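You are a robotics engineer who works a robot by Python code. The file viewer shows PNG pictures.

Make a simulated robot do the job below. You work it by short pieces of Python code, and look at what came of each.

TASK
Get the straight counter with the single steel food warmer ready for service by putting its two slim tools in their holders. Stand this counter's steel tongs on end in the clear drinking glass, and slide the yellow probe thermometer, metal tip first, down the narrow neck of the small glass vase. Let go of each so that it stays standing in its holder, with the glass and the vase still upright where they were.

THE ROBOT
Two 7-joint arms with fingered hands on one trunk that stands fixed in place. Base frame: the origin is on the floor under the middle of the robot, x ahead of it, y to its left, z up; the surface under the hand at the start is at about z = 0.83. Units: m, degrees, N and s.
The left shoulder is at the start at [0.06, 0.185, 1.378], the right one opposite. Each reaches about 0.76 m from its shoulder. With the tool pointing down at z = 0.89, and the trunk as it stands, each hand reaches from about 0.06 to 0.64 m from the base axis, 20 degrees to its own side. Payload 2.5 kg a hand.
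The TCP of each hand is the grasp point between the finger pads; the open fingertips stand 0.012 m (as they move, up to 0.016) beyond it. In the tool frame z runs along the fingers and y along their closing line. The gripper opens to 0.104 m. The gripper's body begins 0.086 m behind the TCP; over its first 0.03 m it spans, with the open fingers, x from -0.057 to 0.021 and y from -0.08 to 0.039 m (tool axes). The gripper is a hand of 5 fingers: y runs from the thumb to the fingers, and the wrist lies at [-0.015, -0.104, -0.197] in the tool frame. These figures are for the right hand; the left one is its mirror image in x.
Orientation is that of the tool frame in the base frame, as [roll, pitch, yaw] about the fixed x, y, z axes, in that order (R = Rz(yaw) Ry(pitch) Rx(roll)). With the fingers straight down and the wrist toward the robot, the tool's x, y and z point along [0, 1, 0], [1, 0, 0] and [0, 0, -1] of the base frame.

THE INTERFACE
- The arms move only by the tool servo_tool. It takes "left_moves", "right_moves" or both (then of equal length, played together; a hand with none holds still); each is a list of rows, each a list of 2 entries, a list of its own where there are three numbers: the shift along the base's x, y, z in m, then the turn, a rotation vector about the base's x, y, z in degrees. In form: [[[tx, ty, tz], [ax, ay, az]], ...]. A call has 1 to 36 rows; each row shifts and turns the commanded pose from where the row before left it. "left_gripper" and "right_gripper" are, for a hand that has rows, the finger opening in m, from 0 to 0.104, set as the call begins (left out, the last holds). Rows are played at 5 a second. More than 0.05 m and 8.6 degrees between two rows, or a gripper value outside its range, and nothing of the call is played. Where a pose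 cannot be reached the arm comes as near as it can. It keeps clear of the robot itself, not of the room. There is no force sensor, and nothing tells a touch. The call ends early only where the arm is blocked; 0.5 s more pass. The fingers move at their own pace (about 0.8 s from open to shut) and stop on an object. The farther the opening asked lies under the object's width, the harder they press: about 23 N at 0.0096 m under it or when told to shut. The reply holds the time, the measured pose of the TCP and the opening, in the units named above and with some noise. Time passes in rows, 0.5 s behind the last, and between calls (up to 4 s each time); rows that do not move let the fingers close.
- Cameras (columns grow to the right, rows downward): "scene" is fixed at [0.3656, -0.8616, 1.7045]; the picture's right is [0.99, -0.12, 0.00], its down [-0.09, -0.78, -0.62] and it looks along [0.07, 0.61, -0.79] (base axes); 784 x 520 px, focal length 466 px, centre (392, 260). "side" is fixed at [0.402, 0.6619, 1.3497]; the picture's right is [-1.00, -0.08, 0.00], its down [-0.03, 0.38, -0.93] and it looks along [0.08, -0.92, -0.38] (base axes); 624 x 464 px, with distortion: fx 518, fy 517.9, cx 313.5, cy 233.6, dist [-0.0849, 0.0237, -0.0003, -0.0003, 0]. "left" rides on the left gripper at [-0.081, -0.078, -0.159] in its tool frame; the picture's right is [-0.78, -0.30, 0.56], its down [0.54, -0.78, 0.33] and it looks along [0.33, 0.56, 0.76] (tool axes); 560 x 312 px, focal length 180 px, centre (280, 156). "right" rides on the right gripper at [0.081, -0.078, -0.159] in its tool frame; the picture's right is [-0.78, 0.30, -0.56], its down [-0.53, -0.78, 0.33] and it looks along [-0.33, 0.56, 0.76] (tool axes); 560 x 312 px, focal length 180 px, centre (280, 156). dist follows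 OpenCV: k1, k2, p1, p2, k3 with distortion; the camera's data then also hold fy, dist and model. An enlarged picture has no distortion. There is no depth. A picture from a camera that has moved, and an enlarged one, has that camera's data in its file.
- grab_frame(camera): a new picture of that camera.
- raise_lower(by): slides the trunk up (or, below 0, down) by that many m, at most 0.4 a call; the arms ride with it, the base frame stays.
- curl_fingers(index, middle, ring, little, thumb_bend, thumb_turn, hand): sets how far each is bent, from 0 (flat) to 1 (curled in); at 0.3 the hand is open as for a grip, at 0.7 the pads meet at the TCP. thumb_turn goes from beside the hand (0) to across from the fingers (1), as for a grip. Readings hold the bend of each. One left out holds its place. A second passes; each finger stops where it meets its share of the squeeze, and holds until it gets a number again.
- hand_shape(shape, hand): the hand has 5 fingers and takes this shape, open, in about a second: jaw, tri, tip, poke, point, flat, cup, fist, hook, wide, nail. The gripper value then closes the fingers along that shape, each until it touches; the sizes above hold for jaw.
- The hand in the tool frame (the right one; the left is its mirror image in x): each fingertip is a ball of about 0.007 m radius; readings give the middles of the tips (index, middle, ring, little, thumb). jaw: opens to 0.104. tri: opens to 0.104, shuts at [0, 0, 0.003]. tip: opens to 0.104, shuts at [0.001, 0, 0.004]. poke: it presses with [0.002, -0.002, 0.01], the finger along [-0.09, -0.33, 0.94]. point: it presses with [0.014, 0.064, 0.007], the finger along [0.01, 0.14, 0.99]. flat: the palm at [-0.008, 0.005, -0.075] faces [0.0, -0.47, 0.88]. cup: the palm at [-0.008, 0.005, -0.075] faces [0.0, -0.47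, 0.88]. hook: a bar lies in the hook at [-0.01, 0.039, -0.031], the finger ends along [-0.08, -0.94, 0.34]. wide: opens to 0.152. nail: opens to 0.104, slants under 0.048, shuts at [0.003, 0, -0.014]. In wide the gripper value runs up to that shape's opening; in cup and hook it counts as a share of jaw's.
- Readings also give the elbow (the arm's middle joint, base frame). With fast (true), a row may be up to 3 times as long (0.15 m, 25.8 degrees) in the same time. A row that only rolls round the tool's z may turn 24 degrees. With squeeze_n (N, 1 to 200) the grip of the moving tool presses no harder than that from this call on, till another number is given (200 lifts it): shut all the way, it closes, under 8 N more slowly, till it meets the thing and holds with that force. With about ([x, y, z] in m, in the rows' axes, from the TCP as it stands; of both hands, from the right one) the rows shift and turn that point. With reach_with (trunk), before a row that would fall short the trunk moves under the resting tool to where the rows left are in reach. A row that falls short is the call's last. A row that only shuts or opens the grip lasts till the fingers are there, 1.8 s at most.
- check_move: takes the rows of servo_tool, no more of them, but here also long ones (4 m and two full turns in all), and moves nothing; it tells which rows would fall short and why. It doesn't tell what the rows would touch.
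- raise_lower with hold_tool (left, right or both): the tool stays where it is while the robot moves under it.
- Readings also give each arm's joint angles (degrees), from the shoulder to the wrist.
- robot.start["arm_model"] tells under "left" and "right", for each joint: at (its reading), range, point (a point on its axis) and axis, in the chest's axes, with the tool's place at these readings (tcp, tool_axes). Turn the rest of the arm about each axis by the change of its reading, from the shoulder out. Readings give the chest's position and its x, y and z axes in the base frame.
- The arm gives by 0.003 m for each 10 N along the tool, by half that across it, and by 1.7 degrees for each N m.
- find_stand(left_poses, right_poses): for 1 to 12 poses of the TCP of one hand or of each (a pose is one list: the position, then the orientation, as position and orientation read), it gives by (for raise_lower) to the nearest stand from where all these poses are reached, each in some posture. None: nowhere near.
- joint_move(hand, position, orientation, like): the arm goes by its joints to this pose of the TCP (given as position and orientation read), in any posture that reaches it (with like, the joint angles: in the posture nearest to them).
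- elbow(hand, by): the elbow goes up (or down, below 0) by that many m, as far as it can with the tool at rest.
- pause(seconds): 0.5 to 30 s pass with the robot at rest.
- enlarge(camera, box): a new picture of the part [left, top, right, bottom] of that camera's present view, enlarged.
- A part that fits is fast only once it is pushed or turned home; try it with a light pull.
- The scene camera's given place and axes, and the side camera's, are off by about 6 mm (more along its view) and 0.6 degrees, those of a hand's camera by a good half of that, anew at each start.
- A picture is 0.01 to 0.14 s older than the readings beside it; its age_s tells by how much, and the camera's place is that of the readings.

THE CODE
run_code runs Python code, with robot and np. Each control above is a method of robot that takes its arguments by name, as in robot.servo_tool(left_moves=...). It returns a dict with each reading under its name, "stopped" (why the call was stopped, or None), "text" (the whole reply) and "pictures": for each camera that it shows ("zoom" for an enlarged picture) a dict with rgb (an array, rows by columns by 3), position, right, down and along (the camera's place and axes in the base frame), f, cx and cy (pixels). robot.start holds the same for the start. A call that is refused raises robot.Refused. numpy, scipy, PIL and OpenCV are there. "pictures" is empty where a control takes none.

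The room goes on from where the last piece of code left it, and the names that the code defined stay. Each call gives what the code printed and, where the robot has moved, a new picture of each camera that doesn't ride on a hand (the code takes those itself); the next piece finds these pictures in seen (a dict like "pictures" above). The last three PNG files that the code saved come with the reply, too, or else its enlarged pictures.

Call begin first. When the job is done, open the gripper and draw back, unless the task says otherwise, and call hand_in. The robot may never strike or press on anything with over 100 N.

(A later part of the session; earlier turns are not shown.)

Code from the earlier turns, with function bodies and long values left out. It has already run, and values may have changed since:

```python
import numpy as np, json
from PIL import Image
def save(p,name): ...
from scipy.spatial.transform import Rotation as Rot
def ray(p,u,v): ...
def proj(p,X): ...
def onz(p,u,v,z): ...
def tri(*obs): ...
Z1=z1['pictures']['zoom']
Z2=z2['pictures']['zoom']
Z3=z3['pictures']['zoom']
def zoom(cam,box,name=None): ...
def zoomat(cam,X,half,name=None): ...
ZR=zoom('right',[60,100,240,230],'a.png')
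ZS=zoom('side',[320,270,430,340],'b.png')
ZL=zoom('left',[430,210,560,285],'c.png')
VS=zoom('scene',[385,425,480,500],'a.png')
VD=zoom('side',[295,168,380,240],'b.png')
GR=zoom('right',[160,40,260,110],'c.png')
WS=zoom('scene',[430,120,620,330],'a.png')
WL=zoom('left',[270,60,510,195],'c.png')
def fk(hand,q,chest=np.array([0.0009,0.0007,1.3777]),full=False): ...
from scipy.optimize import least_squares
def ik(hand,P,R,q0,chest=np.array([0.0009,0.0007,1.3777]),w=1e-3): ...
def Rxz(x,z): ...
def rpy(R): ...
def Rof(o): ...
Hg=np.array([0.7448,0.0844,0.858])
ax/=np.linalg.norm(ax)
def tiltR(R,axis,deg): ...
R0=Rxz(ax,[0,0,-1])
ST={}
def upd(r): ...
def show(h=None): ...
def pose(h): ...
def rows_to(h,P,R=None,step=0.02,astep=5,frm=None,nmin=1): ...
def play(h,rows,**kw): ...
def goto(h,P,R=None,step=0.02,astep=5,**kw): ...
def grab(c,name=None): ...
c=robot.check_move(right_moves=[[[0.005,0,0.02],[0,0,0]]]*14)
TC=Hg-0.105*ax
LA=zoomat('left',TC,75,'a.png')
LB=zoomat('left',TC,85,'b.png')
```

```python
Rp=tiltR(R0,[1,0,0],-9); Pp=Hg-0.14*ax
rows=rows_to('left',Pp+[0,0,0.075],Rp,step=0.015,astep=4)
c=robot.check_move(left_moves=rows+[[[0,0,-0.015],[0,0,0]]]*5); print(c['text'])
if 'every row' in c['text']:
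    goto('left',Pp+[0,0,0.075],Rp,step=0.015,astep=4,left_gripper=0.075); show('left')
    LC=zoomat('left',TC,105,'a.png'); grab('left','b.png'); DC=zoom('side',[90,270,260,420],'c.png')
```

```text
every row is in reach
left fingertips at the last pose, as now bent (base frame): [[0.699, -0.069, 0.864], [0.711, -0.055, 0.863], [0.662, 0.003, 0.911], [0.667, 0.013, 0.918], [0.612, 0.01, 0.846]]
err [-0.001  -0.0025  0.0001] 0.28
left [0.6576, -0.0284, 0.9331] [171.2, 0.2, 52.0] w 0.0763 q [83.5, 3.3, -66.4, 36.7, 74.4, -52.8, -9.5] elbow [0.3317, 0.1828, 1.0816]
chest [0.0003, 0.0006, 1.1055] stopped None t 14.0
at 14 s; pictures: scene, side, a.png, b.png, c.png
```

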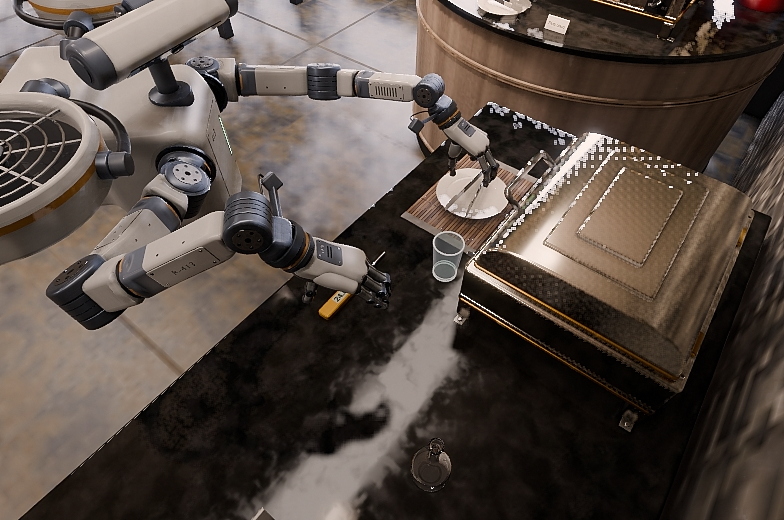

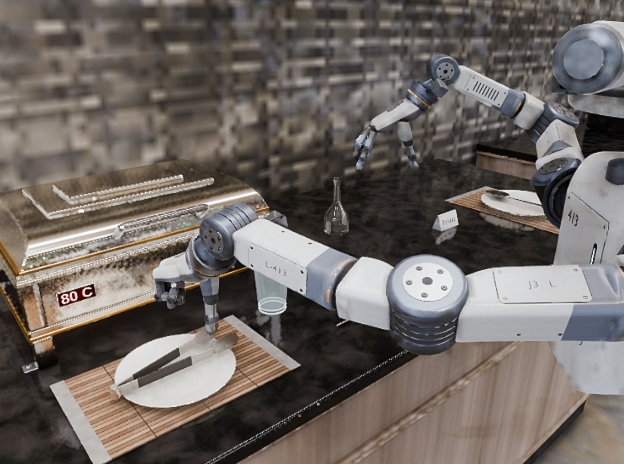

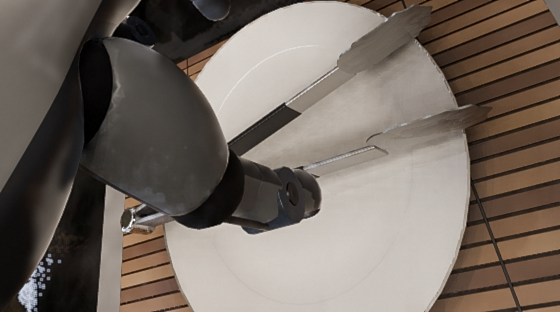

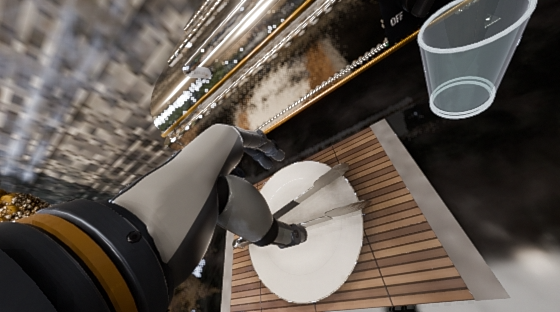

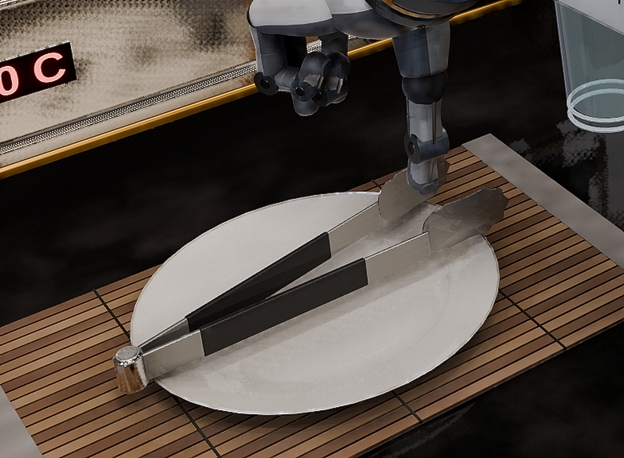

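```python
pts={'far top':[(LA,304,127),(LB,298,118),(LC,284,104),(DC,328,233)],
'far bot':[(LA,313,137),(LB,313,133),(LC,301,114),(DC,331,258)],
'near top':[(LA,293,177),(LB,283,173),(DC,365,259)],
'near bot':[(LA,300,184),(LB,296,185),(DC,368,285)],
'tip far':[(LA,445,121),(LB,451,96),(LC,432,10),(Z1,377,286)],
'tip near':[(LA,430,207),(LB,432,197),(LC,491,109),(DC,508,200)],
'hinge':[(LC,128,219),(WL,72,243),(DC,127,354)]}
for k,o in pts.items(): print(k,tri(*o),'| hand only',tri(*o[:-1]))
P,R=pose('left')
for t in ST['left_fingertips']:
    X=P+R@np.array(t); print(t,X,proj(DC,X),proj(LC,X))
```

```text
far top (array([ 0.6845, -0.0223,  0.8672]), [0.001, 0.0026, 0.0032, 0.0066]) | hand only (array([ 0.6827, -0.0233,  0.8731]), [0.0009, 0.0003, 0.0011])
far bot (array([ 0.684 , -0.0219,  0.8504]), [0.0011, 0.0019, 0.003, 0.0059]) | hand only (array([ 0.6838, -0.0225,  0.8541]), [0.0006, 0.0004, 0.001])
near top (array([0.656 , 0.    , 0.8665]), [0.0017, 0.0035, 0.0051]) | hand only (array([ 0.6526, -0.0026,  0.8759]), [0.0001, 0.0001])
near bot (array([0.6562, 0.0012, 0.8509]), [0.0026, 0.0033, 0.0058]) | hand only (array([ 0.6562, -0.0001,  0.8561]), [0.0001, 0.0001])
tip far (array([ 0.6382, -0.0983,  0.863 ]), [0.0011, 0.0006, 0.0005, 0.0002]) | hand only (array([ 0.6369, -0.098 ,  0.8651]), [0.001, 0.0004, 0.0007])
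tip near (array([ 0.5937, -0.0644,  0.8625]), [0.0009, 0.0011, 0.0026, 0.0046]) | hand only (array([ 0.5962, -0.0644,  0.8606]), [0.0007, 0.0002, 0.0009])
hinge (array([0.7466, 0.082 , 0.8641]), [0.0053, 0.0025, 0.0033]) | hand only (array([0.732 , 0.0733, 0.8852]), [0.0, 0.0])
[-0.0096, 0.0435, 0.0037] [ 0.686  -0.0628  0.9361] [327.5534  77.4328] [246.6285 -17.13  ]
[0.0095, 0.044, 0.004] [ 0.6982 -0.0481  0.9358] [296.9134  90.1563] [214.8638   4.3726]
[0.0253, -0.0071, -0.0546] [0.6612 0.0011 0.9859] [324.5152  54.0341] [108.271  100.3604]
[0.037, -0.0077, -0.0617] [0.6671 0.0114 0.9928] [304.602   51.0266] [ 66.3959 115.3733]
[-0.0003, -0.0449, 0.0025] [ 0.6227 -0.0016  0.9238] [411.1212 161.4287] [298.145 189.401]
at 14 s; pictures: none, as the robot has not moved
```

```python
from PIL import ImageDraw
def mark(p,Xs,name=None,rad=0.007,col=(0,255,0),gain=1.0):
    a=p['rgb']
    if gain!=1: a=(255*(a/255.)**(1/gain)).astype(np.uint8)
    im=Image.fromarray(a); d=ImageDraw.Draw(im)
    for X in Xs:
        u,v=proj(p,X); rr=rad*p['f']/((np.array(X)-p['position'])@p['along'])
        d.ellipse([u-rr,v-rr,u+rr,v+rr],outline=col); d.point([u,v],fill=col)
    if name: im.save(name)
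    return im
def tips(h):
    P,R=pose(h); return [P+R@np.array(t) for t in ST[h+'_fingertips']]
tl=tips('left'); tr=tips('right')
A=zoomat('side',tl[4],35); mark(A,tl,'a.png',gain=1.5); print(proj(A,tl[4]))
B=zoomat('scene',(tl[4]+tl[0])/2,45); mark(B,tl,'b.png',gain=1.5); print([proj(B,t) for t in tl])
C=zoomat('left',(tl[4]+tl[0])/2,100); mark(C,tl,'c.png',gain=1.5); print([proj(C,t) for t in tl])
```

```text
[315.8119 228.2416]
[array([536.008 , 312.2848]), array([566.0269, 273.3267]), array([420.3198,  26.1353]), array([436.4   , -19.3669]), array([261.044 , 216.1331])]
[array([259.0672,  62.8987]), array([225.8822,  85.3628]), array([114.5231, 185.6425]), array([ 70.7757, 201.3268]), array([312.8871, 278.6645])]
at 14 s; pictures: a.png, b.png, c.png
```

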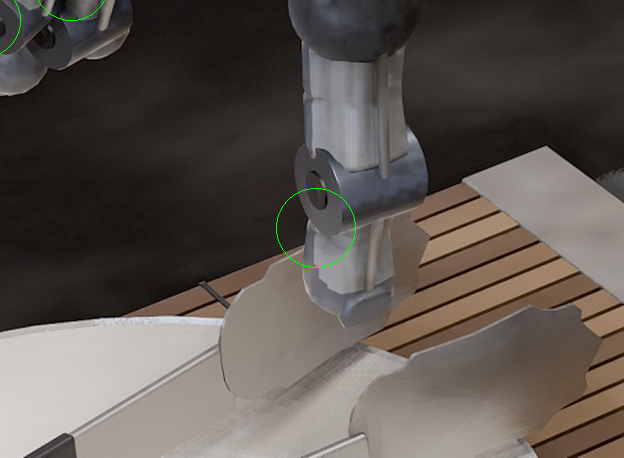

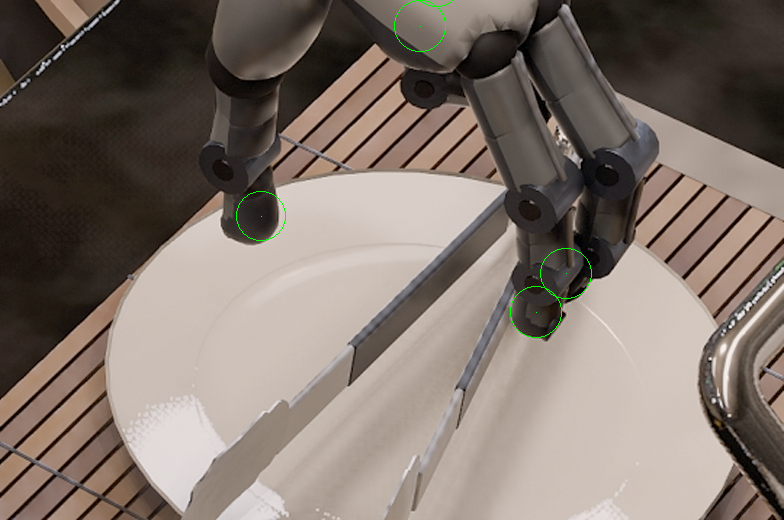

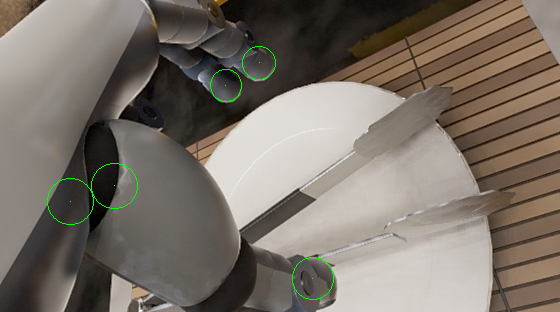

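```python
for nm,c in dict(Z1='scene',Z2='side',Z3='side',ZR='right',ZS='side',ZL='left',VS='scene',VD='side',GR='right',WS='scene',WD='side',WL='left',LA='left',LB='left',LC='left',DC='side',A='side',B='scene',C='left',LAg='left',LBg='left').items(): globals()[nm]['cam']=c
OBS={
'far top':[(LA,304,127),(LB,298,118),(LC,284,104),(DC,328,233),(B,458,388),(A,68,433)],
'far bot':[(LA,313,137),(LB,313,133),(LC,301,114),(DC,331,258)],
'near top':[(LA,293,177),(LB,283,173),(DC,365,259),(B,351,345)],
'near bot':[(LA,300,184),(LB,296,185),(DC,368,285),(B,350,385)],
'tip far':[(LA,445,121),(LB,451,96),(LC,432,10),(Z1,377,286),(Z2,433,106)],
'tip near':[(LA,430,207),(LB,432,197),(LC,491,109),(DC,508,200),(Z1,313,260)],
'hinge':[(LC,128,219),(WL,72,243),(DC,127,354),(Z1,457,109)],
'ptip':[(ZR,218,15),(ZS,96,344),(ZL,91,69),(Z1,114,397)],
'proot':[(ZR,251,141),(ZS,320,232),(ZL,434,170)],
'lab1':[(ZR,247,180),(ZS,397,188)],'lab2':[(ZR,276,174),(ZS,360,170)],'lab3':[(ZR,289,225),(ZS,432,135)],'lab4':[(ZR,260,233),(ZS,469,152)],
'vmouth':[(VS,418,147),(VD,309,66)],
'gtop':[(Z1,323,369),(Z3,135,255),(GR,257,100),(WL,397,203)],
'gbot':[(Z1,310,466),(Z3,140,376),(GR,214,238)],
'foot':[(WS,231,492),(WL,520,161),(ZR,498,49)],
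'matc':[(Z1,167,281),(LA,0,0)][:1],
}
del OBS['matc']
KN=[(A,346,283,tl[4]),(B,252,216,tl[4]),(B,538,312,tl[0]),(C,259,62,tl[0]),(C,226,85,tl[1])]
CAMS=['scene','side','left','right']
COR={c:np.zeros(6) for c in CAMS}
def cor(p,cv=None):
    cv=COR[p['cam']] if cv is None else cv
    M=np.c_[p['right'],p['down'],p['along']]
    M=Rot.from_matrix(M).as_matrix()
    M2=M@Rot.from_rotvec(cv[3:]).as_matrix()
    q=dict(p); q['position']=p['position']+M@cv[:3]; q['right'],q['down'],q['along']=M2.T
    return q
def bundle():
    names=list(OBS); X0=np.array([tri(*[(cor(p),u,v) for p,u,v in OBS[n]])[0] for n in names])
    def res1(p,u,v,X,cv,s):
        q=cor(p,cv); z=(X-q['position'])@q['along']
        return (proj(q,X)-[u,v])*z/q['f']/s
    def f(x):
        cv={c:x[6*i:6*i+6] for i,c in enumerate(CAMS)}; X=x[24:].reshape(-1,3); out=[]
        for n,Xn in zip(names,X):
            for p,u,v in OBS[n]: out.append(res1(p,u,v,Xn,cv[p['cam']],0.001))
        for p,u,v,Xn in KN: out.append(res1(p,u,v,Xn,cv[p['cam']],0.001))
        for c in CAMS:
            s=np.array([.005,.005,.008,.008,.008,.008]) if c in('scene','side') else np.array([.002,.002,.003,.004,.004,.004])
            out.append(cv[c]/s)
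        return np.concatenate(out)
    s=least_squares(f,np.r_[np.concatenate([COR[c] for c in CAMS]),X0.ravel()],loss='soft_l1',x_scale=0.01,max_nfev=30)
    for i,c in enumerate(CAMS): COR[c]=s.x[6*i:6*i+6]; print(c,COR[c][:3]*1000,np.degrees(COR[c][3:]))
    PT=dict(zip(names,s.x[24:].reshape(-1,3)))
    for n in names: print(n,PT[n],tri(*[(cor(p),u,v) for p,u,v in OBS[n]])[1])
    print('known',[np.round(res1(p,u,v,Xn,COR[p['cam']],0.001),1) for p,u,v,Xn in KN])
    return PT
PT=bundle()
```

```text
scene [-0.7667  0.0327 20.6489] [0.2349 0.1995 0.2243]
side [-4.2091 -3.074   6.5702] [ 0.2145 -0.1021  0.1878]
left [ 1.7637  0.1206 -0.906 ] [ 0.1438 -0.3849 -0.0956]
right [ 1.8061  0.4371 -3.9917] [-0.0378  0.0656  0.0625]
far top [ 0.6841 -0.0232  0.8722] [0.0002, 0.0005, 0.0005, 0.0007, 0.001, 0.0006]
far bot [ 0.6836 -0.0227  0.8559] [0.0004, 0.0003, 0.0004, 0.0001]
near top [ 0.6566 -0.0013  0.8719] [0.0001, 0.0006, 0.0002, 0.0004]
near bot [ 0.6576 -0.0003  0.8559] [0.001, 0.0007, 0.0014, 0.0014]
tip far [ 0.6375 -0.0985  0.8666] [0.0009, 0.0003, 0.0008, 0.001, 0.0015]
tip near [ 0.5949 -0.0651  0.8661] [0.0009, 0.0015, 0.001, 0.002, 0.0019]
hinge [0.7455 0.0817 0.8715] [0.0011, 0.0028, 0.0019, 0.0018]
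ptip [ 0.4347 -0.1611  0.8406] [0.001, 0.0005, 0.0005, 0.001]
proot [ 0.36   -0.2399  0.8404] [0.0004, 0.0004, 0.0001]
lab1 [ 0.3326 -0.257   0.8493] [0.0, 0.0]
lab2 [ 0.345  -0.2689  0.8494] [0.0, 0.0]
lab3 [ 0.3175 -0.2972  0.8495] [0.0002, 0.0002]
lab4 [ 0.3051 -0.2854  0.8494] [0.0002, 0.0002]
vmouth [ 0.4566 -0.6494  0.9811] [0.0002, 0.0002]
gtop [ 0.5641 -0.2308  0.9355] [0.0004, 0.001, 0.0003, 0.0011]
gbot [ 0.5649 -0.2312  0.8305] [0.0, 0.0001, 0.0001]
foot [ 0.572  -0.358   0.8389] [0.0003, 0.0007, 0.0008]
known [array([-0.6, -1.9]), array([1.1, 0.5]), array([-0.5,  0.5]), array([-0.3,  0.8]), array([-0.3,  0.5])]
at 14 s; pictures: none, as the robot has not moved
```

```python
Cb=(PT['far top']+PT['near top']+PT['far bot']+PT['near bot'])/4
Tm=(PT['tip far']+PT['tip near'])/2
ax=Cb-Tm; ax[2]=0; ax/=np.linalg.norm(ax); print(Cb,ax,(PT['hinge']-Cb)@ax,np.cross(ax,PT['hinge']-Cb)[2])
R0=Rxz(ax,[0,0,-1]); Rp=tiltR(R0,[1,0,0],-5.5)
Pp=Cb-0.017*ax; Pp[2]=0.866
c=robot.check_move(left_moves=rows_to('left',Pp+[0,0,0.04],Rp,step=0.01,astep=2)+[[[0,0,-0.01],[0,0,0]]]*4); print(c['text'])
if 'every row' in c['text']:
    goto('left',Pp+[0,0,0.04],Rp,step=0.01,astep=2,left_gripper=0.066)
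    goto('left',Pp+[0,0,0.012],Rp,step=0.007); show('left'); print(tips('left'))
    C=zoomat('left',Pp,90,'a.png'); B=zoomat('scene',Pp,45,'b.png'); A=zoomat('side',Pp,65,'c.png')
```

```text
[ 0.6705 -0.0119  0.864 ] [0.613  0.7901 0.    ] 0.11990369907360554 -0.0019570785889544
every row is in reach
left fingertips at the last pose, as now bent (base frame): [[0.69, -0.057, 0.866], [0.701, -0.043, 0.866], [0.667, 0.004, 0.92], [0.673, 0.015, 0.927], [0.626, 0.004, 0.858]]
err [ 0.0013  0.0023 -0.0007] 0.41
err [-0.0011  0.0005  0.0007] 0.52
left [0.659, -0.0248, 0.8787] [174.4, -0.3, 52.6] w 0.0678 q [82.9, -2.3, -75.6, 23.8, 84.4, -47.9, -16.4] elbow [0.3283, 0.1556, 1.074]
chest [0.0013, -0.0003, 1.1025] stopped None t 16.3
[array([ 0.6853, -0.056 ,  0.8789]), array([ 0.6965, -0.0423,  0.8786]), array([0.6641, 0.0028, 0.9328]), array([0.6698, 0.0119, 0.939 ]), array([0.6267, 0.0003, 0.8713])]
at 16 s; pictures: scene, side, a.png, b.png, c.png
```

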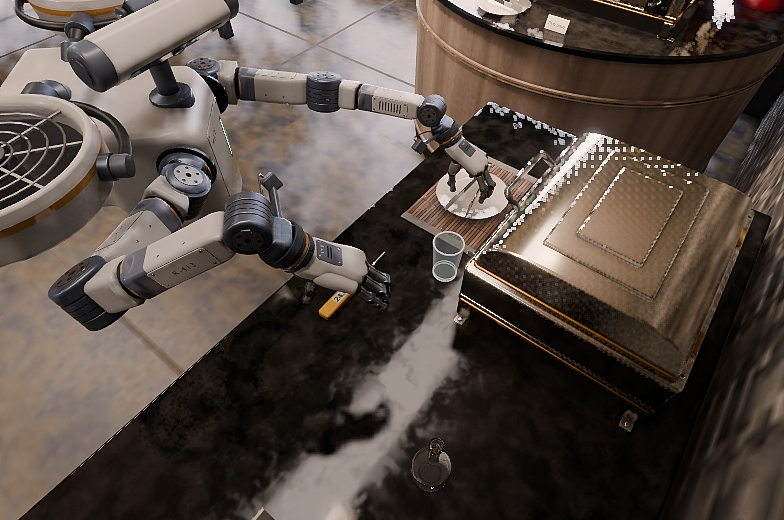

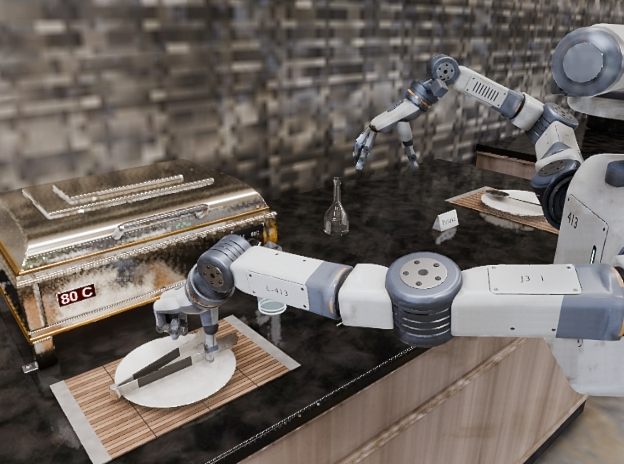

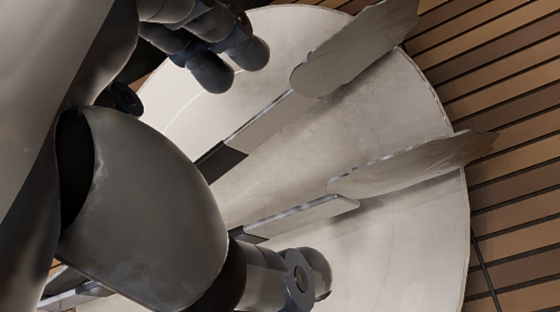

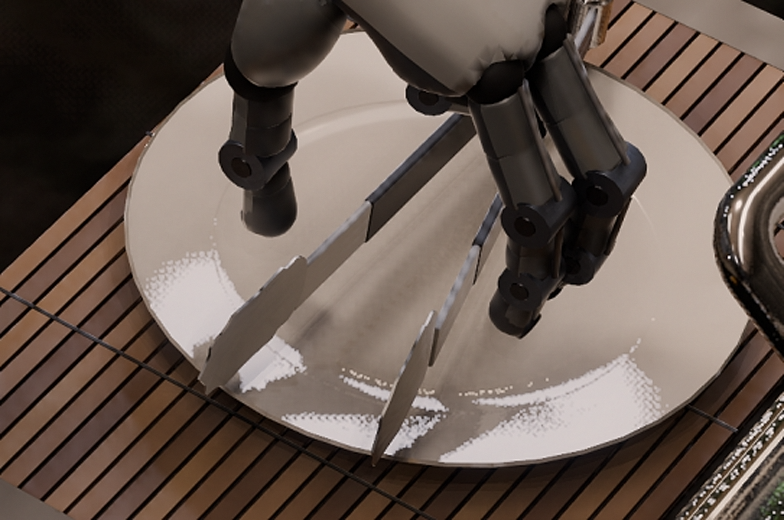

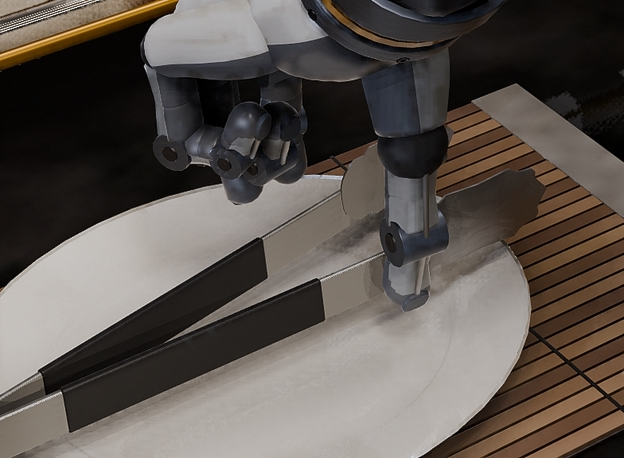

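```python
ZERO=[[0,0,0],[0,0,0]]
play('left',[[[0,0,-0.004],[0,0,0]]]*3); show('left'); print(tips('left'))
r=play('left',[ZERO]*8,left_gripper=0.0,squeeze_n=12); show('left'); print(ST['left_fingertips'],ST['left_bend'])
C=zoomat('left',Pp,110,'a.png'); B=zoomat('scene',Pp,55,'b.png'); A=zoomat('side',TC,85,'c.png')
```

```text
left [0.6597, -0.0241, 0.8665] [174.4, -0.3, 52.6] w 0.0678 q [81.6, -3.0, -75.2, 22.4, 84.3, -46.8, -17.8] elbow [0.3255, 0.1512, 1.0687]
chest [0.0013, -0.0004, 1.1025] stopped None t 17.1
[array([ 0.686 , -0.0553,  0.8667]), array([ 0.6972, -0.0416,  0.8664]), array([0.6648, 0.0035, 0.9206]), array([0.6705, 0.0126, 0.9268]), array([0.6274, 0.001 , 0.8591])]
left [0.6597, -0.0244, 0.8665] [174.4, -0.3, 52.6] w 0.0093 q [81.6, -3.0, -75.2, 22.4, 84.3, -46.7, -17.8] elbow [0.3255, 0.1512, 1.0687]
chest [0.0013, -0.0004, 1.1025] stopped None t 20.4
[[-0.0069, 0.0066, 0.003], [0.0097, 0.0052, 0.0029], [0.0244, -0.0044, -0.0655], [0.0372, -0.0054, -0.0703], [-0.0006, -0.0123, 0.0016]] [0.71, 0.71, 1.0, 1.0, 0.64, 1.0]
at 20 s; pictures: scene, side, a.png, b.png, c.png
```

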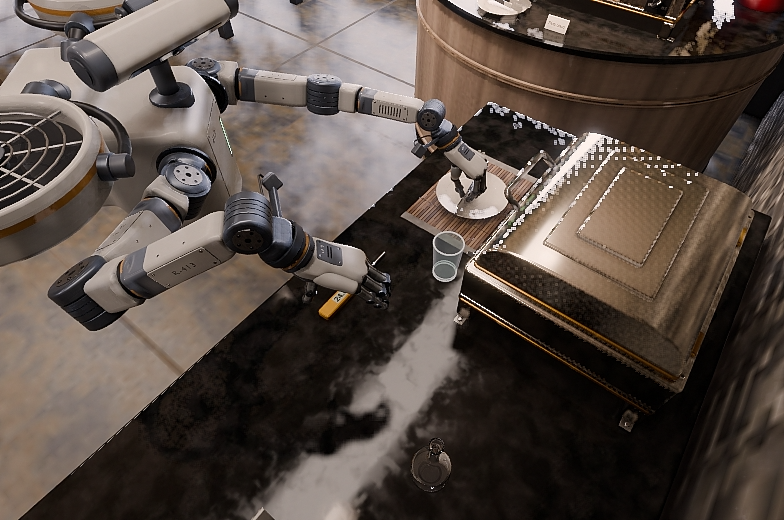

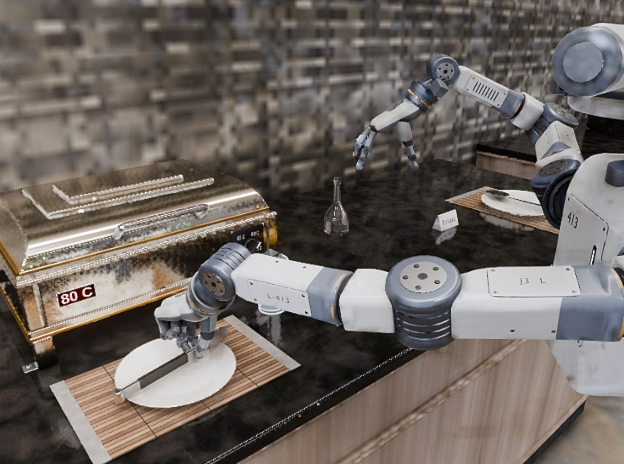

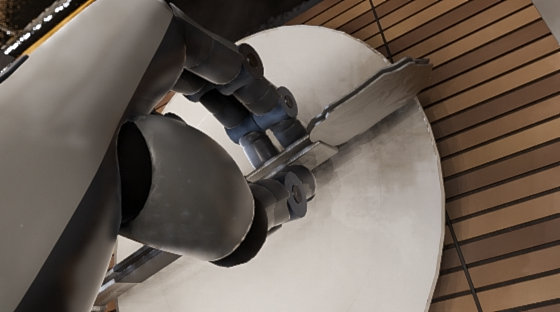

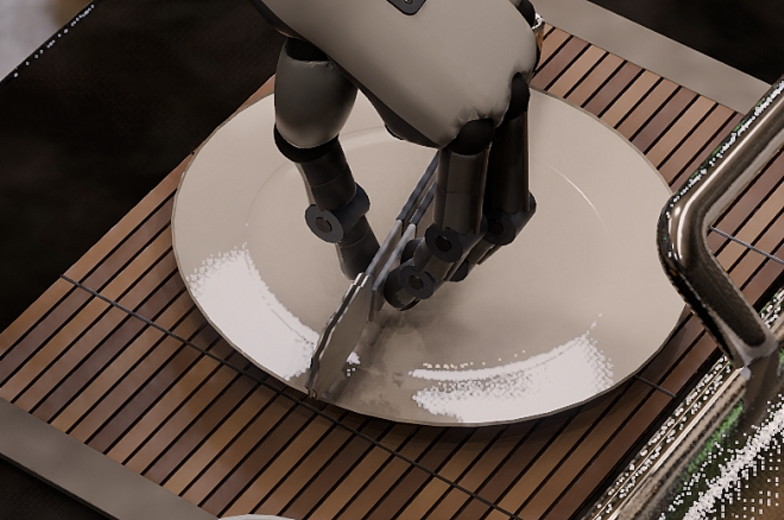

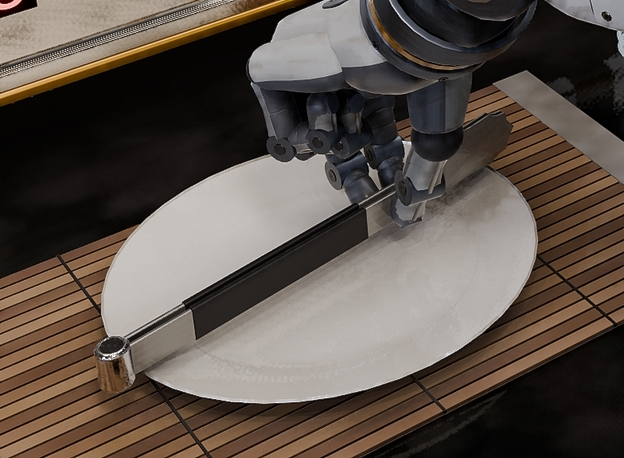

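```python
play('left',[ZERO]*2,left_gripper=0.0,squeeze_n=18)
play('left',[[[0,0,0.004],[0,0,0]]]*3+[[[0,0,0.007],[0,0,0]]]*3); show('left'); print(ST['left_fingertips'])
P,R=pose('left')
C=zoomat('left',P,130,'a.png'); B=zoomat('scene',P,55,'b.png'); A=zoomat('side',P+0.035*ax,85,'c.png')
```

```text
left [0.6606, -0.0255, 0.8998] [174.5, -0.2, 52.6] w 0.004 q [84.9, -2.1, -74.4, 24.5, 83.6, -50.3, -15.5] elbow [0.3275, 0.1557, 1.0835]
chest [0.0014, -0.0004, 1.1025] stopped None t 22.7
[[-0.0091, 0.0034, 0.0018], [0.0071, 0.0056, 0.0043], [0.0246, -0.0043, -0.0657], [0.0372, -0.0054, -0.0703], [0.0, -0.0129, 0.0019]]
at 23 s; pictures: scene, side, a.png, b.png, c.png
```

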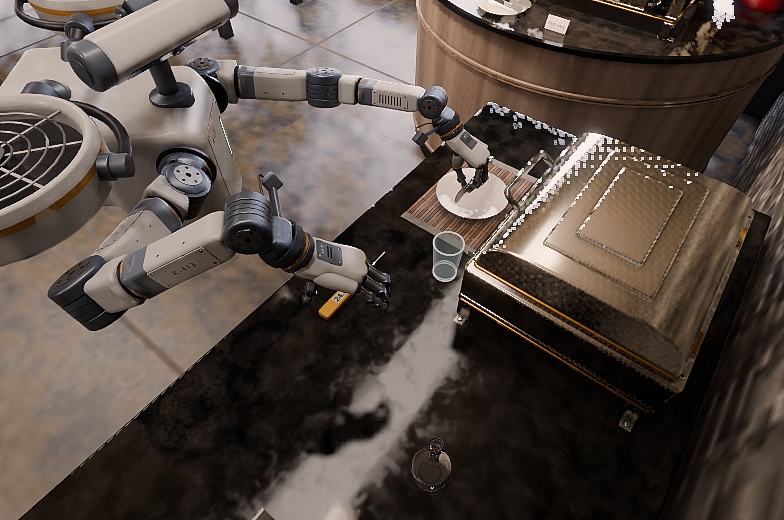

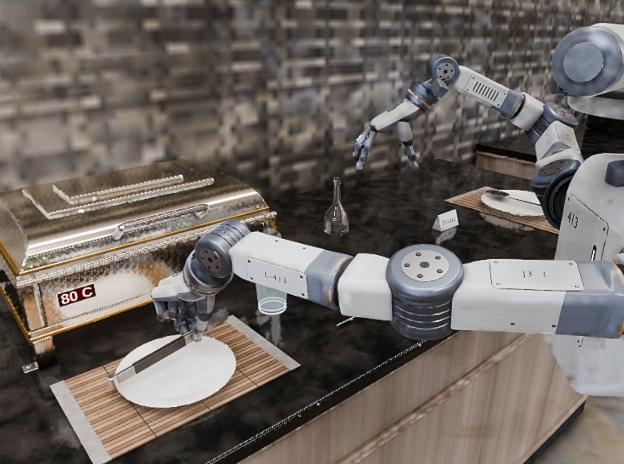

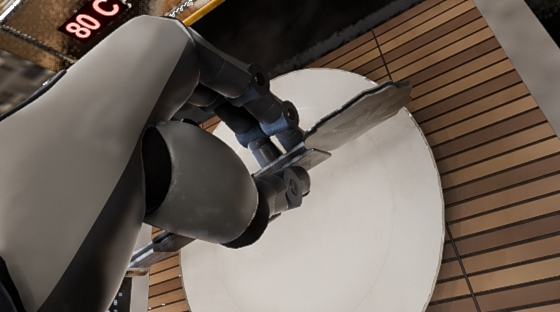

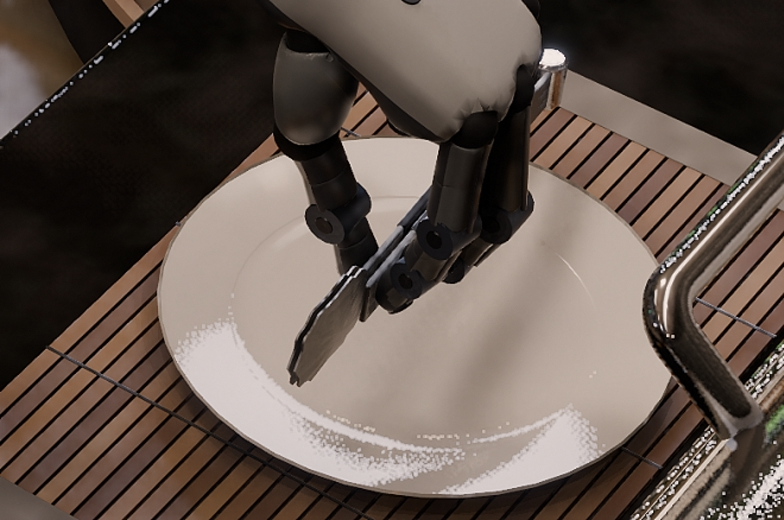

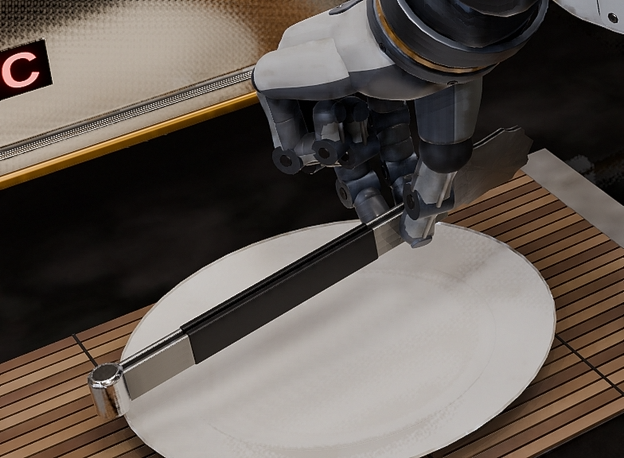

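```python
_zoom=zoom
def zoom(cam,box,name=None):
    p=_zoom(cam,box,name); p['cam']=cam; return p
def ctri(*o): return tri(*[(cor(p),u,v) for p,u,v in o])
A['cam']='side';B['cam']='scene';C['cam']='left'
h,e=ctri((B,552,57),(A,106,372)); print(h,e,R.T@(h-P))
t,e=ctri((B,295,383),(A,528,150),(C,411,93)); print(t,e,R.T@(t-P))
def Rup_left(a): 
    a=np.radians(a); return Rxz([0,0,-1],[np.cos(a),np.sin(a),0])
Gt=PT['gtop'].copy()
Rg=Rup_left(-50)
f0=(P,R); way=[(P+[-0.02,0.01,0.08],R),(np.array([0.575,-0.03,1.10]),Rg),(np.array([0.564,-0.231,1.11]),Rg),(np.array([0.564,-0.231,0.985]),Rg)]
rows=[]
for w in way:
    rows+=rows_to('left',w[0],w[1],step=0.04,astep=8,frm=f0); f0=w
print(len(rows)); print(robot.check_move(left_moves=rows)['text'])
q=np.array(ST['left_joint angles']); ch=np.array(ST['chest position'])
Pq,Rq=P.copy(),R.copy()
for rw in rows:
    Pq=Pq+rw[0]; Rq=Rot.from_rotvec(rw[1],degrees=True).as_matrix()@Rq
    q,e1,e2=ik('left',Pq,Rq,q,chest=ch); pts_=fk('left',q,ch,True)[2]
    print(q.round(0),round(e1,4),'elbow',pts_[3].round(3),'wrist',pts_[5].round(3),'hinge',(Pq+Rq@(R.T@(h-P))).round(3))
```

```text
[0.7458 0.0846 0.8927] [0.0003, 0.0003] [0.1392 0.     0.0076]
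[ 0.6134 -0.078   0.9013] [0.001, 0.0016, 0.002] [-0.0704 -0.0054 -0.0023]
27
every row is in reach
left fingertips at the last pose, as now bent (base frame): [[0.567, -0.23, 0.994], [0.57, -0.231, 0.978], [0.518, -0.183, 0.96], [0.514, -0.18, 0.948], [0.554, -0.241, 0.985]]
[ 87.   3. -76.  35.  82. -53.  -8.] 0.0 elbow [0.332 0.179 1.093] wrist [0.565 0.064 1.113] hinge [0.739 0.088 0.919]
[ 89.   6. -76.  40.  82. -56.  -5.] 0.0 elbow [0.332 0.192 1.104] wrist [0.558 0.067 1.139] hinge [0.732 0.091 0.946]
[ 92.   8. -75.  43.  82. -59.  -3.] 0.0 elbow [0.331 0.201 1.117] wrist [0.552 0.071 1.166] hinge [0.726 0.095 0.973]
[ 90.  13. -74.  52.  81. -56.   7.] 0.0 elbow [0.329 0.226 1.11 ] wrist [0.541 0.085 1.164] hinge [0.713 0.098 0.968]
[ 89.  18. -73.  60.  79. -53.  16.] 0.0 elbow [0.325 0.248 1.102] wrist [0.529 0.097 1.16 ] hinge [0.7   0.098 0.962]
[ 87.  22. -72.  67.  76. -49.  26.] 0.0 elbow [0.319 0.266 1.094] wrist [0.517 0.107 1.155] hinge [0.688 0.097 0.957]
[ 84.  25. -70.  73.  72. -46.  37.] 0.0 elbow [0.313 0.282 1.085] wrist [0.503 0.115 1.148] hinge [0.675 0.093 0.952]
[ 82.  28. -69.  79.  66. -43.  48.] 0.0 elbow [0.307 0.295 1.074] wrist [0.49  0.12  1.141] hinge [0.662 0.087 0.947]
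[ 78.  30. -66.  84.  58. -42.  60.] 0.0 elbow [0.301 0.304 1.062] wrist [0.475 0.123 1.133] hinge [0.65  0.08  0.943]
[ 74.  31. -62.  89.  50. -42.  72.] 0.0 elbow [0.295 0.309 1.045] wrist [0.461 0.123 1.124] hinge [0.638 0.07  0.94 ]
[ 69.  31. -58.  94.  40. -43.  83.] 0.0 elbow [0.29  0.309 1.027] wrist [0.446 0.121 1.116] hinge [0.627 0.058 0.938]
[ 64.  30. -53.  98.  31. -45.  93.] 0.0 elbow [0.284 0.305 1.006] wrist [0.432 0.115 1.108] hinge [0.617 0.045 0.938]
[ 59.  27. -49. 102.  22. -48. 102.] 0.0 elbow [0.279 0.296 0.986] wrist [0.418 0.108 1.101] hinge [0.608 0.03  0.939]
[ 54.  24. -45. 105.  13. -51. 110.] 0.0 elbow [0.274 0.282 0.966] wrist [0.404 0.097 1.095] hinge [0.599 0.015 0.942]
[ 50.  20. -42. 108.   5. -54. 117.] 0.0 elbow [0.268 0.265 0.948] wrist [0.391 0.085 1.09 ] hinge [ 0.592 -0.002  0.946]
[ 46.  16. -40. 110.  -4. -57. 123.] 0.0 elbow [0.263 0.245 0.932] wrist [0.379 0.07  1.087] hinge [ 0.585 -0.019  0.953]
[ 44.  11. -39. 111. -12. -60. 129.] 0.0 elbow [0.257 0.222 0.919] wrist [0.368 0.054 1.085] hinge [ 0.58  -0.036  0.961]
[ 45.   5. -42. 107. -16. -62. 130.] 0.0 elbow [0.263 0.194 0.922] wrist [0.366 0.02  1.087] hinge [ 0.578 -0.069  0.962]
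[ 46.  -1. -44. 103. -21. -63. 132.] 0.0 elbow [0.267 0.167 0.927] wrist [ 0.365 -0.013  1.088] hinge [ 0.576 -0.103  0.964]
[ 48.  -6. -47.  97. -25. -63. 134.] 0.0 elbow [0.269 0.14  0.934] wrist [ 0.363 -0.047  1.09 ] hinge [ 0.574 -0.136  0.966]
[ 50. -12. -49.  91. -29. -63. 136.] 0.0 elbow [0.269 0.114 0.944] wrist [ 0.361 -0.08   1.092] hinge [ 0.573 -0.17   0.967]
[ 52. -18. -50.  84. -32. -63. 139.] 0.0 elbow [0.268 0.089 0.956] wrist [ 0.359 -0.114  1.093] hinge [ 0.571 -0.203  0.969]
[ 58. -21. -56.  75. -32. -64. 147.] 0.0 elbow [0.277 0.073 0.982] wrist [ 0.357 -0.147  1.095] hinge [ 0.569 -0.237  0.971]
[ 55. -19. -58.  75. -35. -62. 151.] 0.0 elbow [0.271 0.079 0.967] wrist [ 0.357 -0.147  1.064] hinge [ 0.569 -0.237  0.94 ]
[ 52. -18. -61.  73. -38. -60. 156.] 0.0 elbow [0.264 0.084 0.954] wrist [ 0.357 -0.147  1.032] hinge [ 0.569 -0.237  0.908]
[ 49. -17. -63.  71. -42. -58. 161.] 0.0 elbow [0.258 0.087 0.944] wrist [ 0.357 -0.147  1.001] hinge [ 0.569 -0.237  0.877]
[ 47. -17. -65.  67. -46. -56. 166.] 0.0 elbow [0.251 0.089 0.935] wrist [ 0.357 -0.147  0.97 ] hinge [ 0.569 -0.237  0.846]
at 23 s; pictures: scene, side
```

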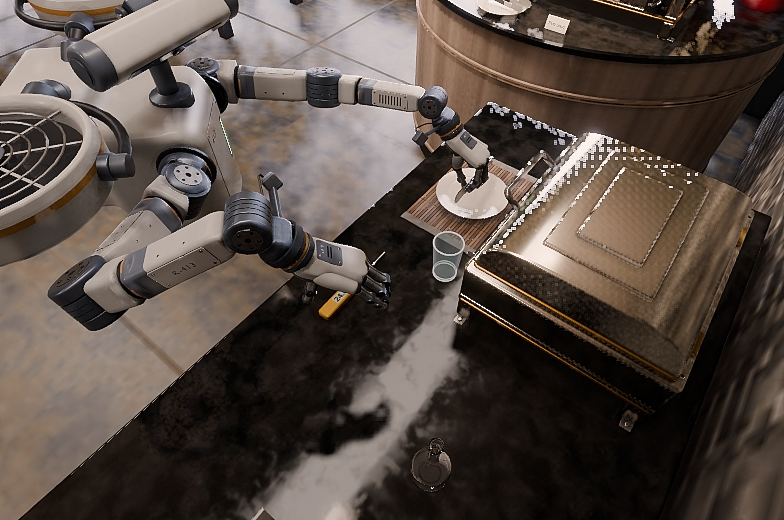

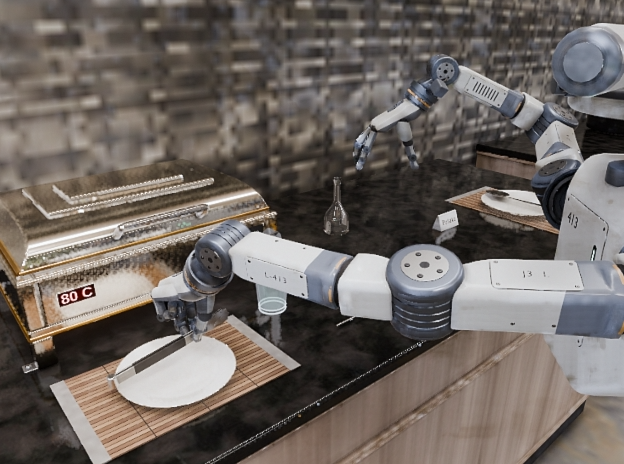

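```python
Rg=Rup_left(-60)
P,R=pose('left')
goto('left',P+[-0.02,0.01,0.085],R,step=0.012)
goto('left',[0.575,-0.06,1.11],Rg,step=0.012,astep=4); show('left'); print(ST['left_fingertips'])
P,R=pose('left')
C=grab('left','a.png'); B=zoomat('scene',P-[0,0,0.04],110,'b.png'); A=zoomat('side',P-[0,0,0.04],125,'c.png')
```

```text
err [ 0.0004  0.0003 -0.0016] 0.0
err [ 0.0009 -0.0016  0.0017] 0.28
left [0.5759, -0.0616, 1.1117] [-124.0, 89.8, 175.8] w 0.0031 q [52.3, 16.0, -45.0, 106.2, 0.9, -52.5, 132.2] elbow [0.2757, 0.2469, 0.9534]
chest [-0.0002, 0.0005, 1.1036] stopped None t 30.9
[[-0.0108, 0.0019, 0.002], [0.0085, 0.0052, 0.0032], [0.0246, -0.0043, -0.0657], [0.0372, -0.0054, -0.0703], [-0.0025, -0.0132, 0.003]]
at 31 s; pictures: scene, side, a.png, b.png, c.png
```

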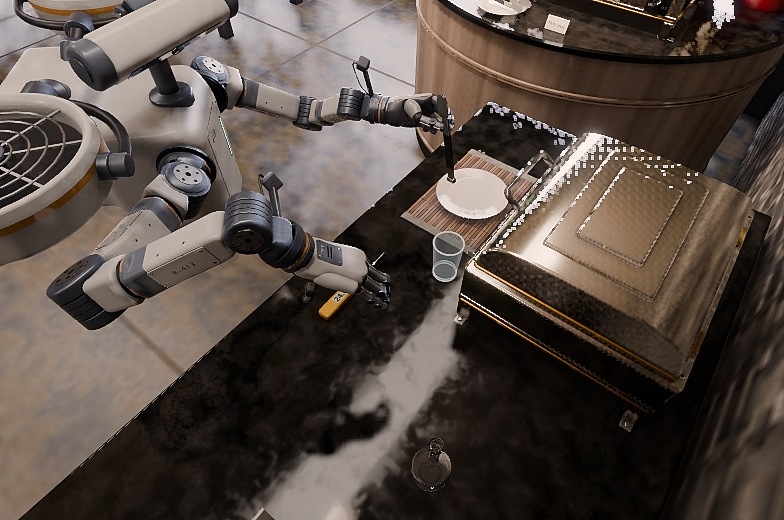

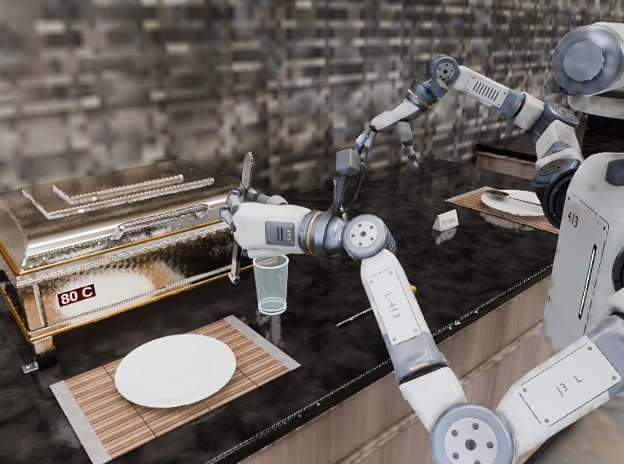

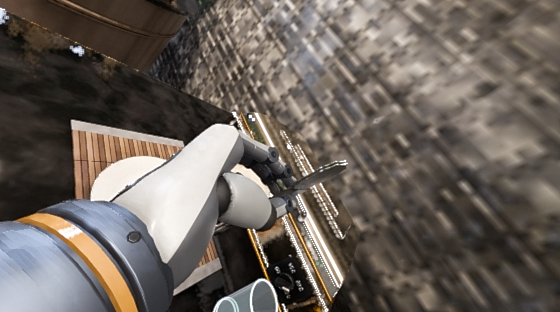

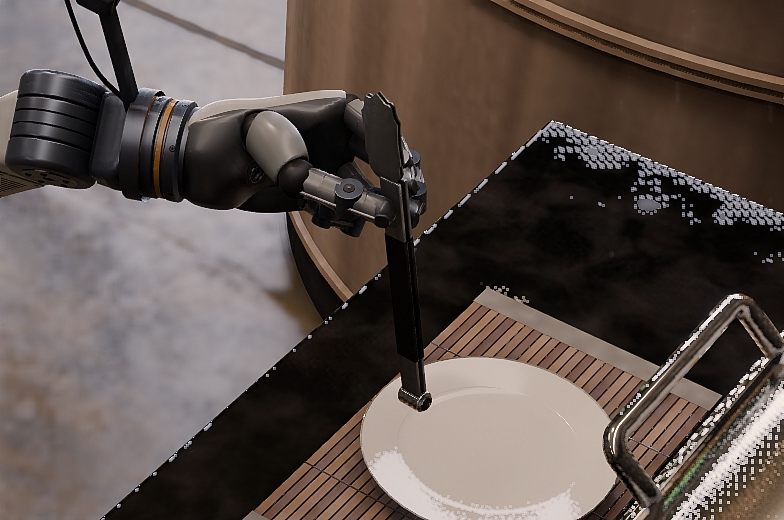

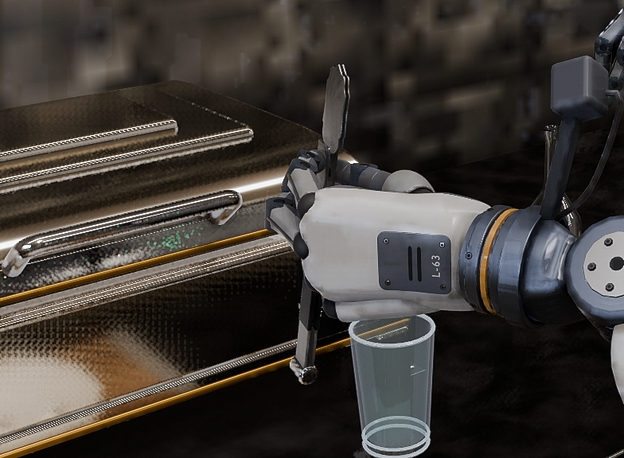

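```python
h,e=ctri((B,415,399),(A,303,371)); hT=R.T@(h-P); print(h,e,hT)
t,e=ctri((B,377,94),(A,339,66),(dict(C,cam='left'),346,163)); tT=R.T@(t-P); print(t,e,tT, np.linalg.norm(h-t))
G1=zoomat('side',[0.564,-0.231,0.885],50); G2=zoomat('scene',[0.564,-0.231,0.885],50); G3=zoomat('right',[0.564,-0.231,0.885],60)
def circ(p,Cc,rad,d,col):
    q=cor(p); pts=[tuple(proj(q,np.array(Cc)+rad*np.array([np.cos(a),np.sin(a),0]))) for a in np.linspace(0,2*np.pi,40)]
    for x in pts: d.ellipse([x[0]-1,x[1]-1,x[0]+1,x[1]+1],fill=col)
for p,n in [(G1,'a.png'),(G2,'b.png'),(G3,'c.png')]:
    im=Image.fromarray(p['rgb']); d=ImageDraw.Draw(im)
    circ(p,PT['gtop'],0.033,d,(255,0,0)); circ(p,[*PT['gtop'][:2],0.831],0.027,d,(0,255,0)); circ(p,[*PT['gtop'][:2],0.841],0.027,d,(255,255,0)); im.save(n)
```

```text
[ 0.5978 -0.0772  0.9734] [0.0004, 0.0004] [0.1382 0.0117 0.0247]
[ 0.559  -0.0632  1.1826] [0.001, 0.0016, 0.001] [-0.0708 -0.0157 -0.0071] 0.21314458932010805
at 31 s; pictures: a.png, b.png, c.png
```

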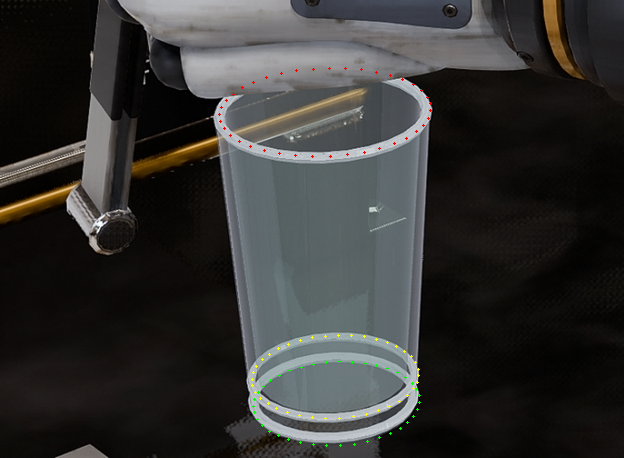

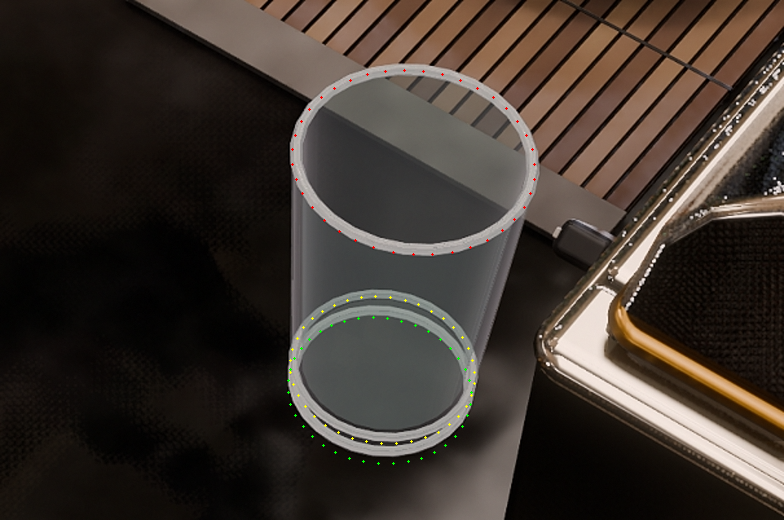

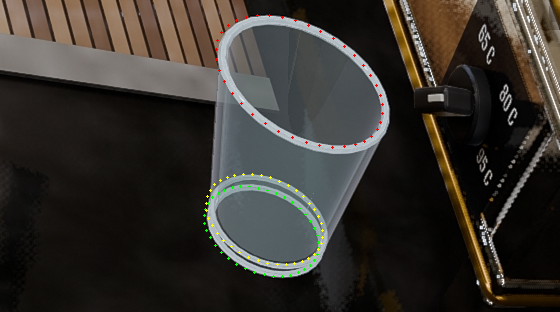

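```python
Gc=np.array([0.5643,-0.2305])
def tongs_pose(hT,tT,hz,a=-58,lean=11.5,off=0.002):
    zd=np.array([np.cos(np.radians(a)),np.sin(np.radians(a)),0])
    def fr(x,z):
        x=x/np.linalg.norm(x); z=z-x*(x@z); z/=np.linalg.norm(z); return np.c_[x,np.cross(z,x),z]
    Ft=fr(hT-tT,np.array([0,0,1.])); Fw=fr(-np.cos(np.radians(lean))*np.array([0,0,1.])+np.sin(np.radians(lean))*zd,zd)
    Rr=Fw@Ft.T
    return np.r_[Gc,hz]+off*zd-Rr@hT,Rr
Pa,Ra=tongs_pose(hT,tT,0.965); print(Pa,Ra)
rows=rows_to('left',Pa,Ra,step=0.012,astep=3)
c=robot.check_move(left_moves=rows+[[[0,0,-0.02],[0,0,0]]]*6); print(c['text'])
if 'every row' in c['text']:
    goto('left',Pa,Ra,step=0.012,astep=3); show('left'); print(ST['left_fingertips'])
    P,R=pose('left')
    A=zoomat('side',P-[0,0,0.07],95); B=zoomat('scene',P-[0,0,0.07],110); C=zoomat('right',P-[0,0,0.1],130)
    for p,n in [(A,'a.png'),(B,'b.png'),(C,'c.png')]:
        mark(cor(p),[P+R@hT,P+R@tT],n,rad=0.004,gain=1.3); print(proj(cor(p),P+R@hT),proj(cor(p),P+R@tT))
```

```text
[ 0.554  -0.202   1.1021] [[-0.0834  0.8444  0.5292]
 [-0.1116  0.5198 -0.8469]
 [-0.9902 -0.1297  0.0509]]
every row is in reach
left fingertips at the last pose, as now bent (base frame): [[0.557, -0.202, 0.992], [0.559, -0.203, 0.972], [0.514, -0.152, 0.954], [0.509, -0.15, 0.942], [0.543, -0.212, 0.987]]
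err [-0.0013  0.0007  0.0012] 0.38
left [0.5527, -0.2013, 1.1033] [-67.1, 82.3, -125.2] w 0.0039 q [59.1, -7.4, -59.5, 88.7, -17.1, -62.2, 153.4] elbow [0.2925, 0.131, 0.9771]
chest [-0.0002, 0.0005, 1.1037] stopped None t 33.7
[[-0.0108, 0.0019, 0.002], [0.0085, 0.0052, 0.0032], [0.0246, -0.0043, -0.0657], [0.0372, -0.0054, -0.0703], [-0.0025, -0.0132, 0.003]]
[316.9135 332.5873] [337.3448 -10.9736]
[412.1537 381.7862] [392.2467  51.7435]
[316.1433  94.7274] [ 315.6853 -371.3407]
at 34 s; pictures: scene, side, a.png, b.png, c.png
```

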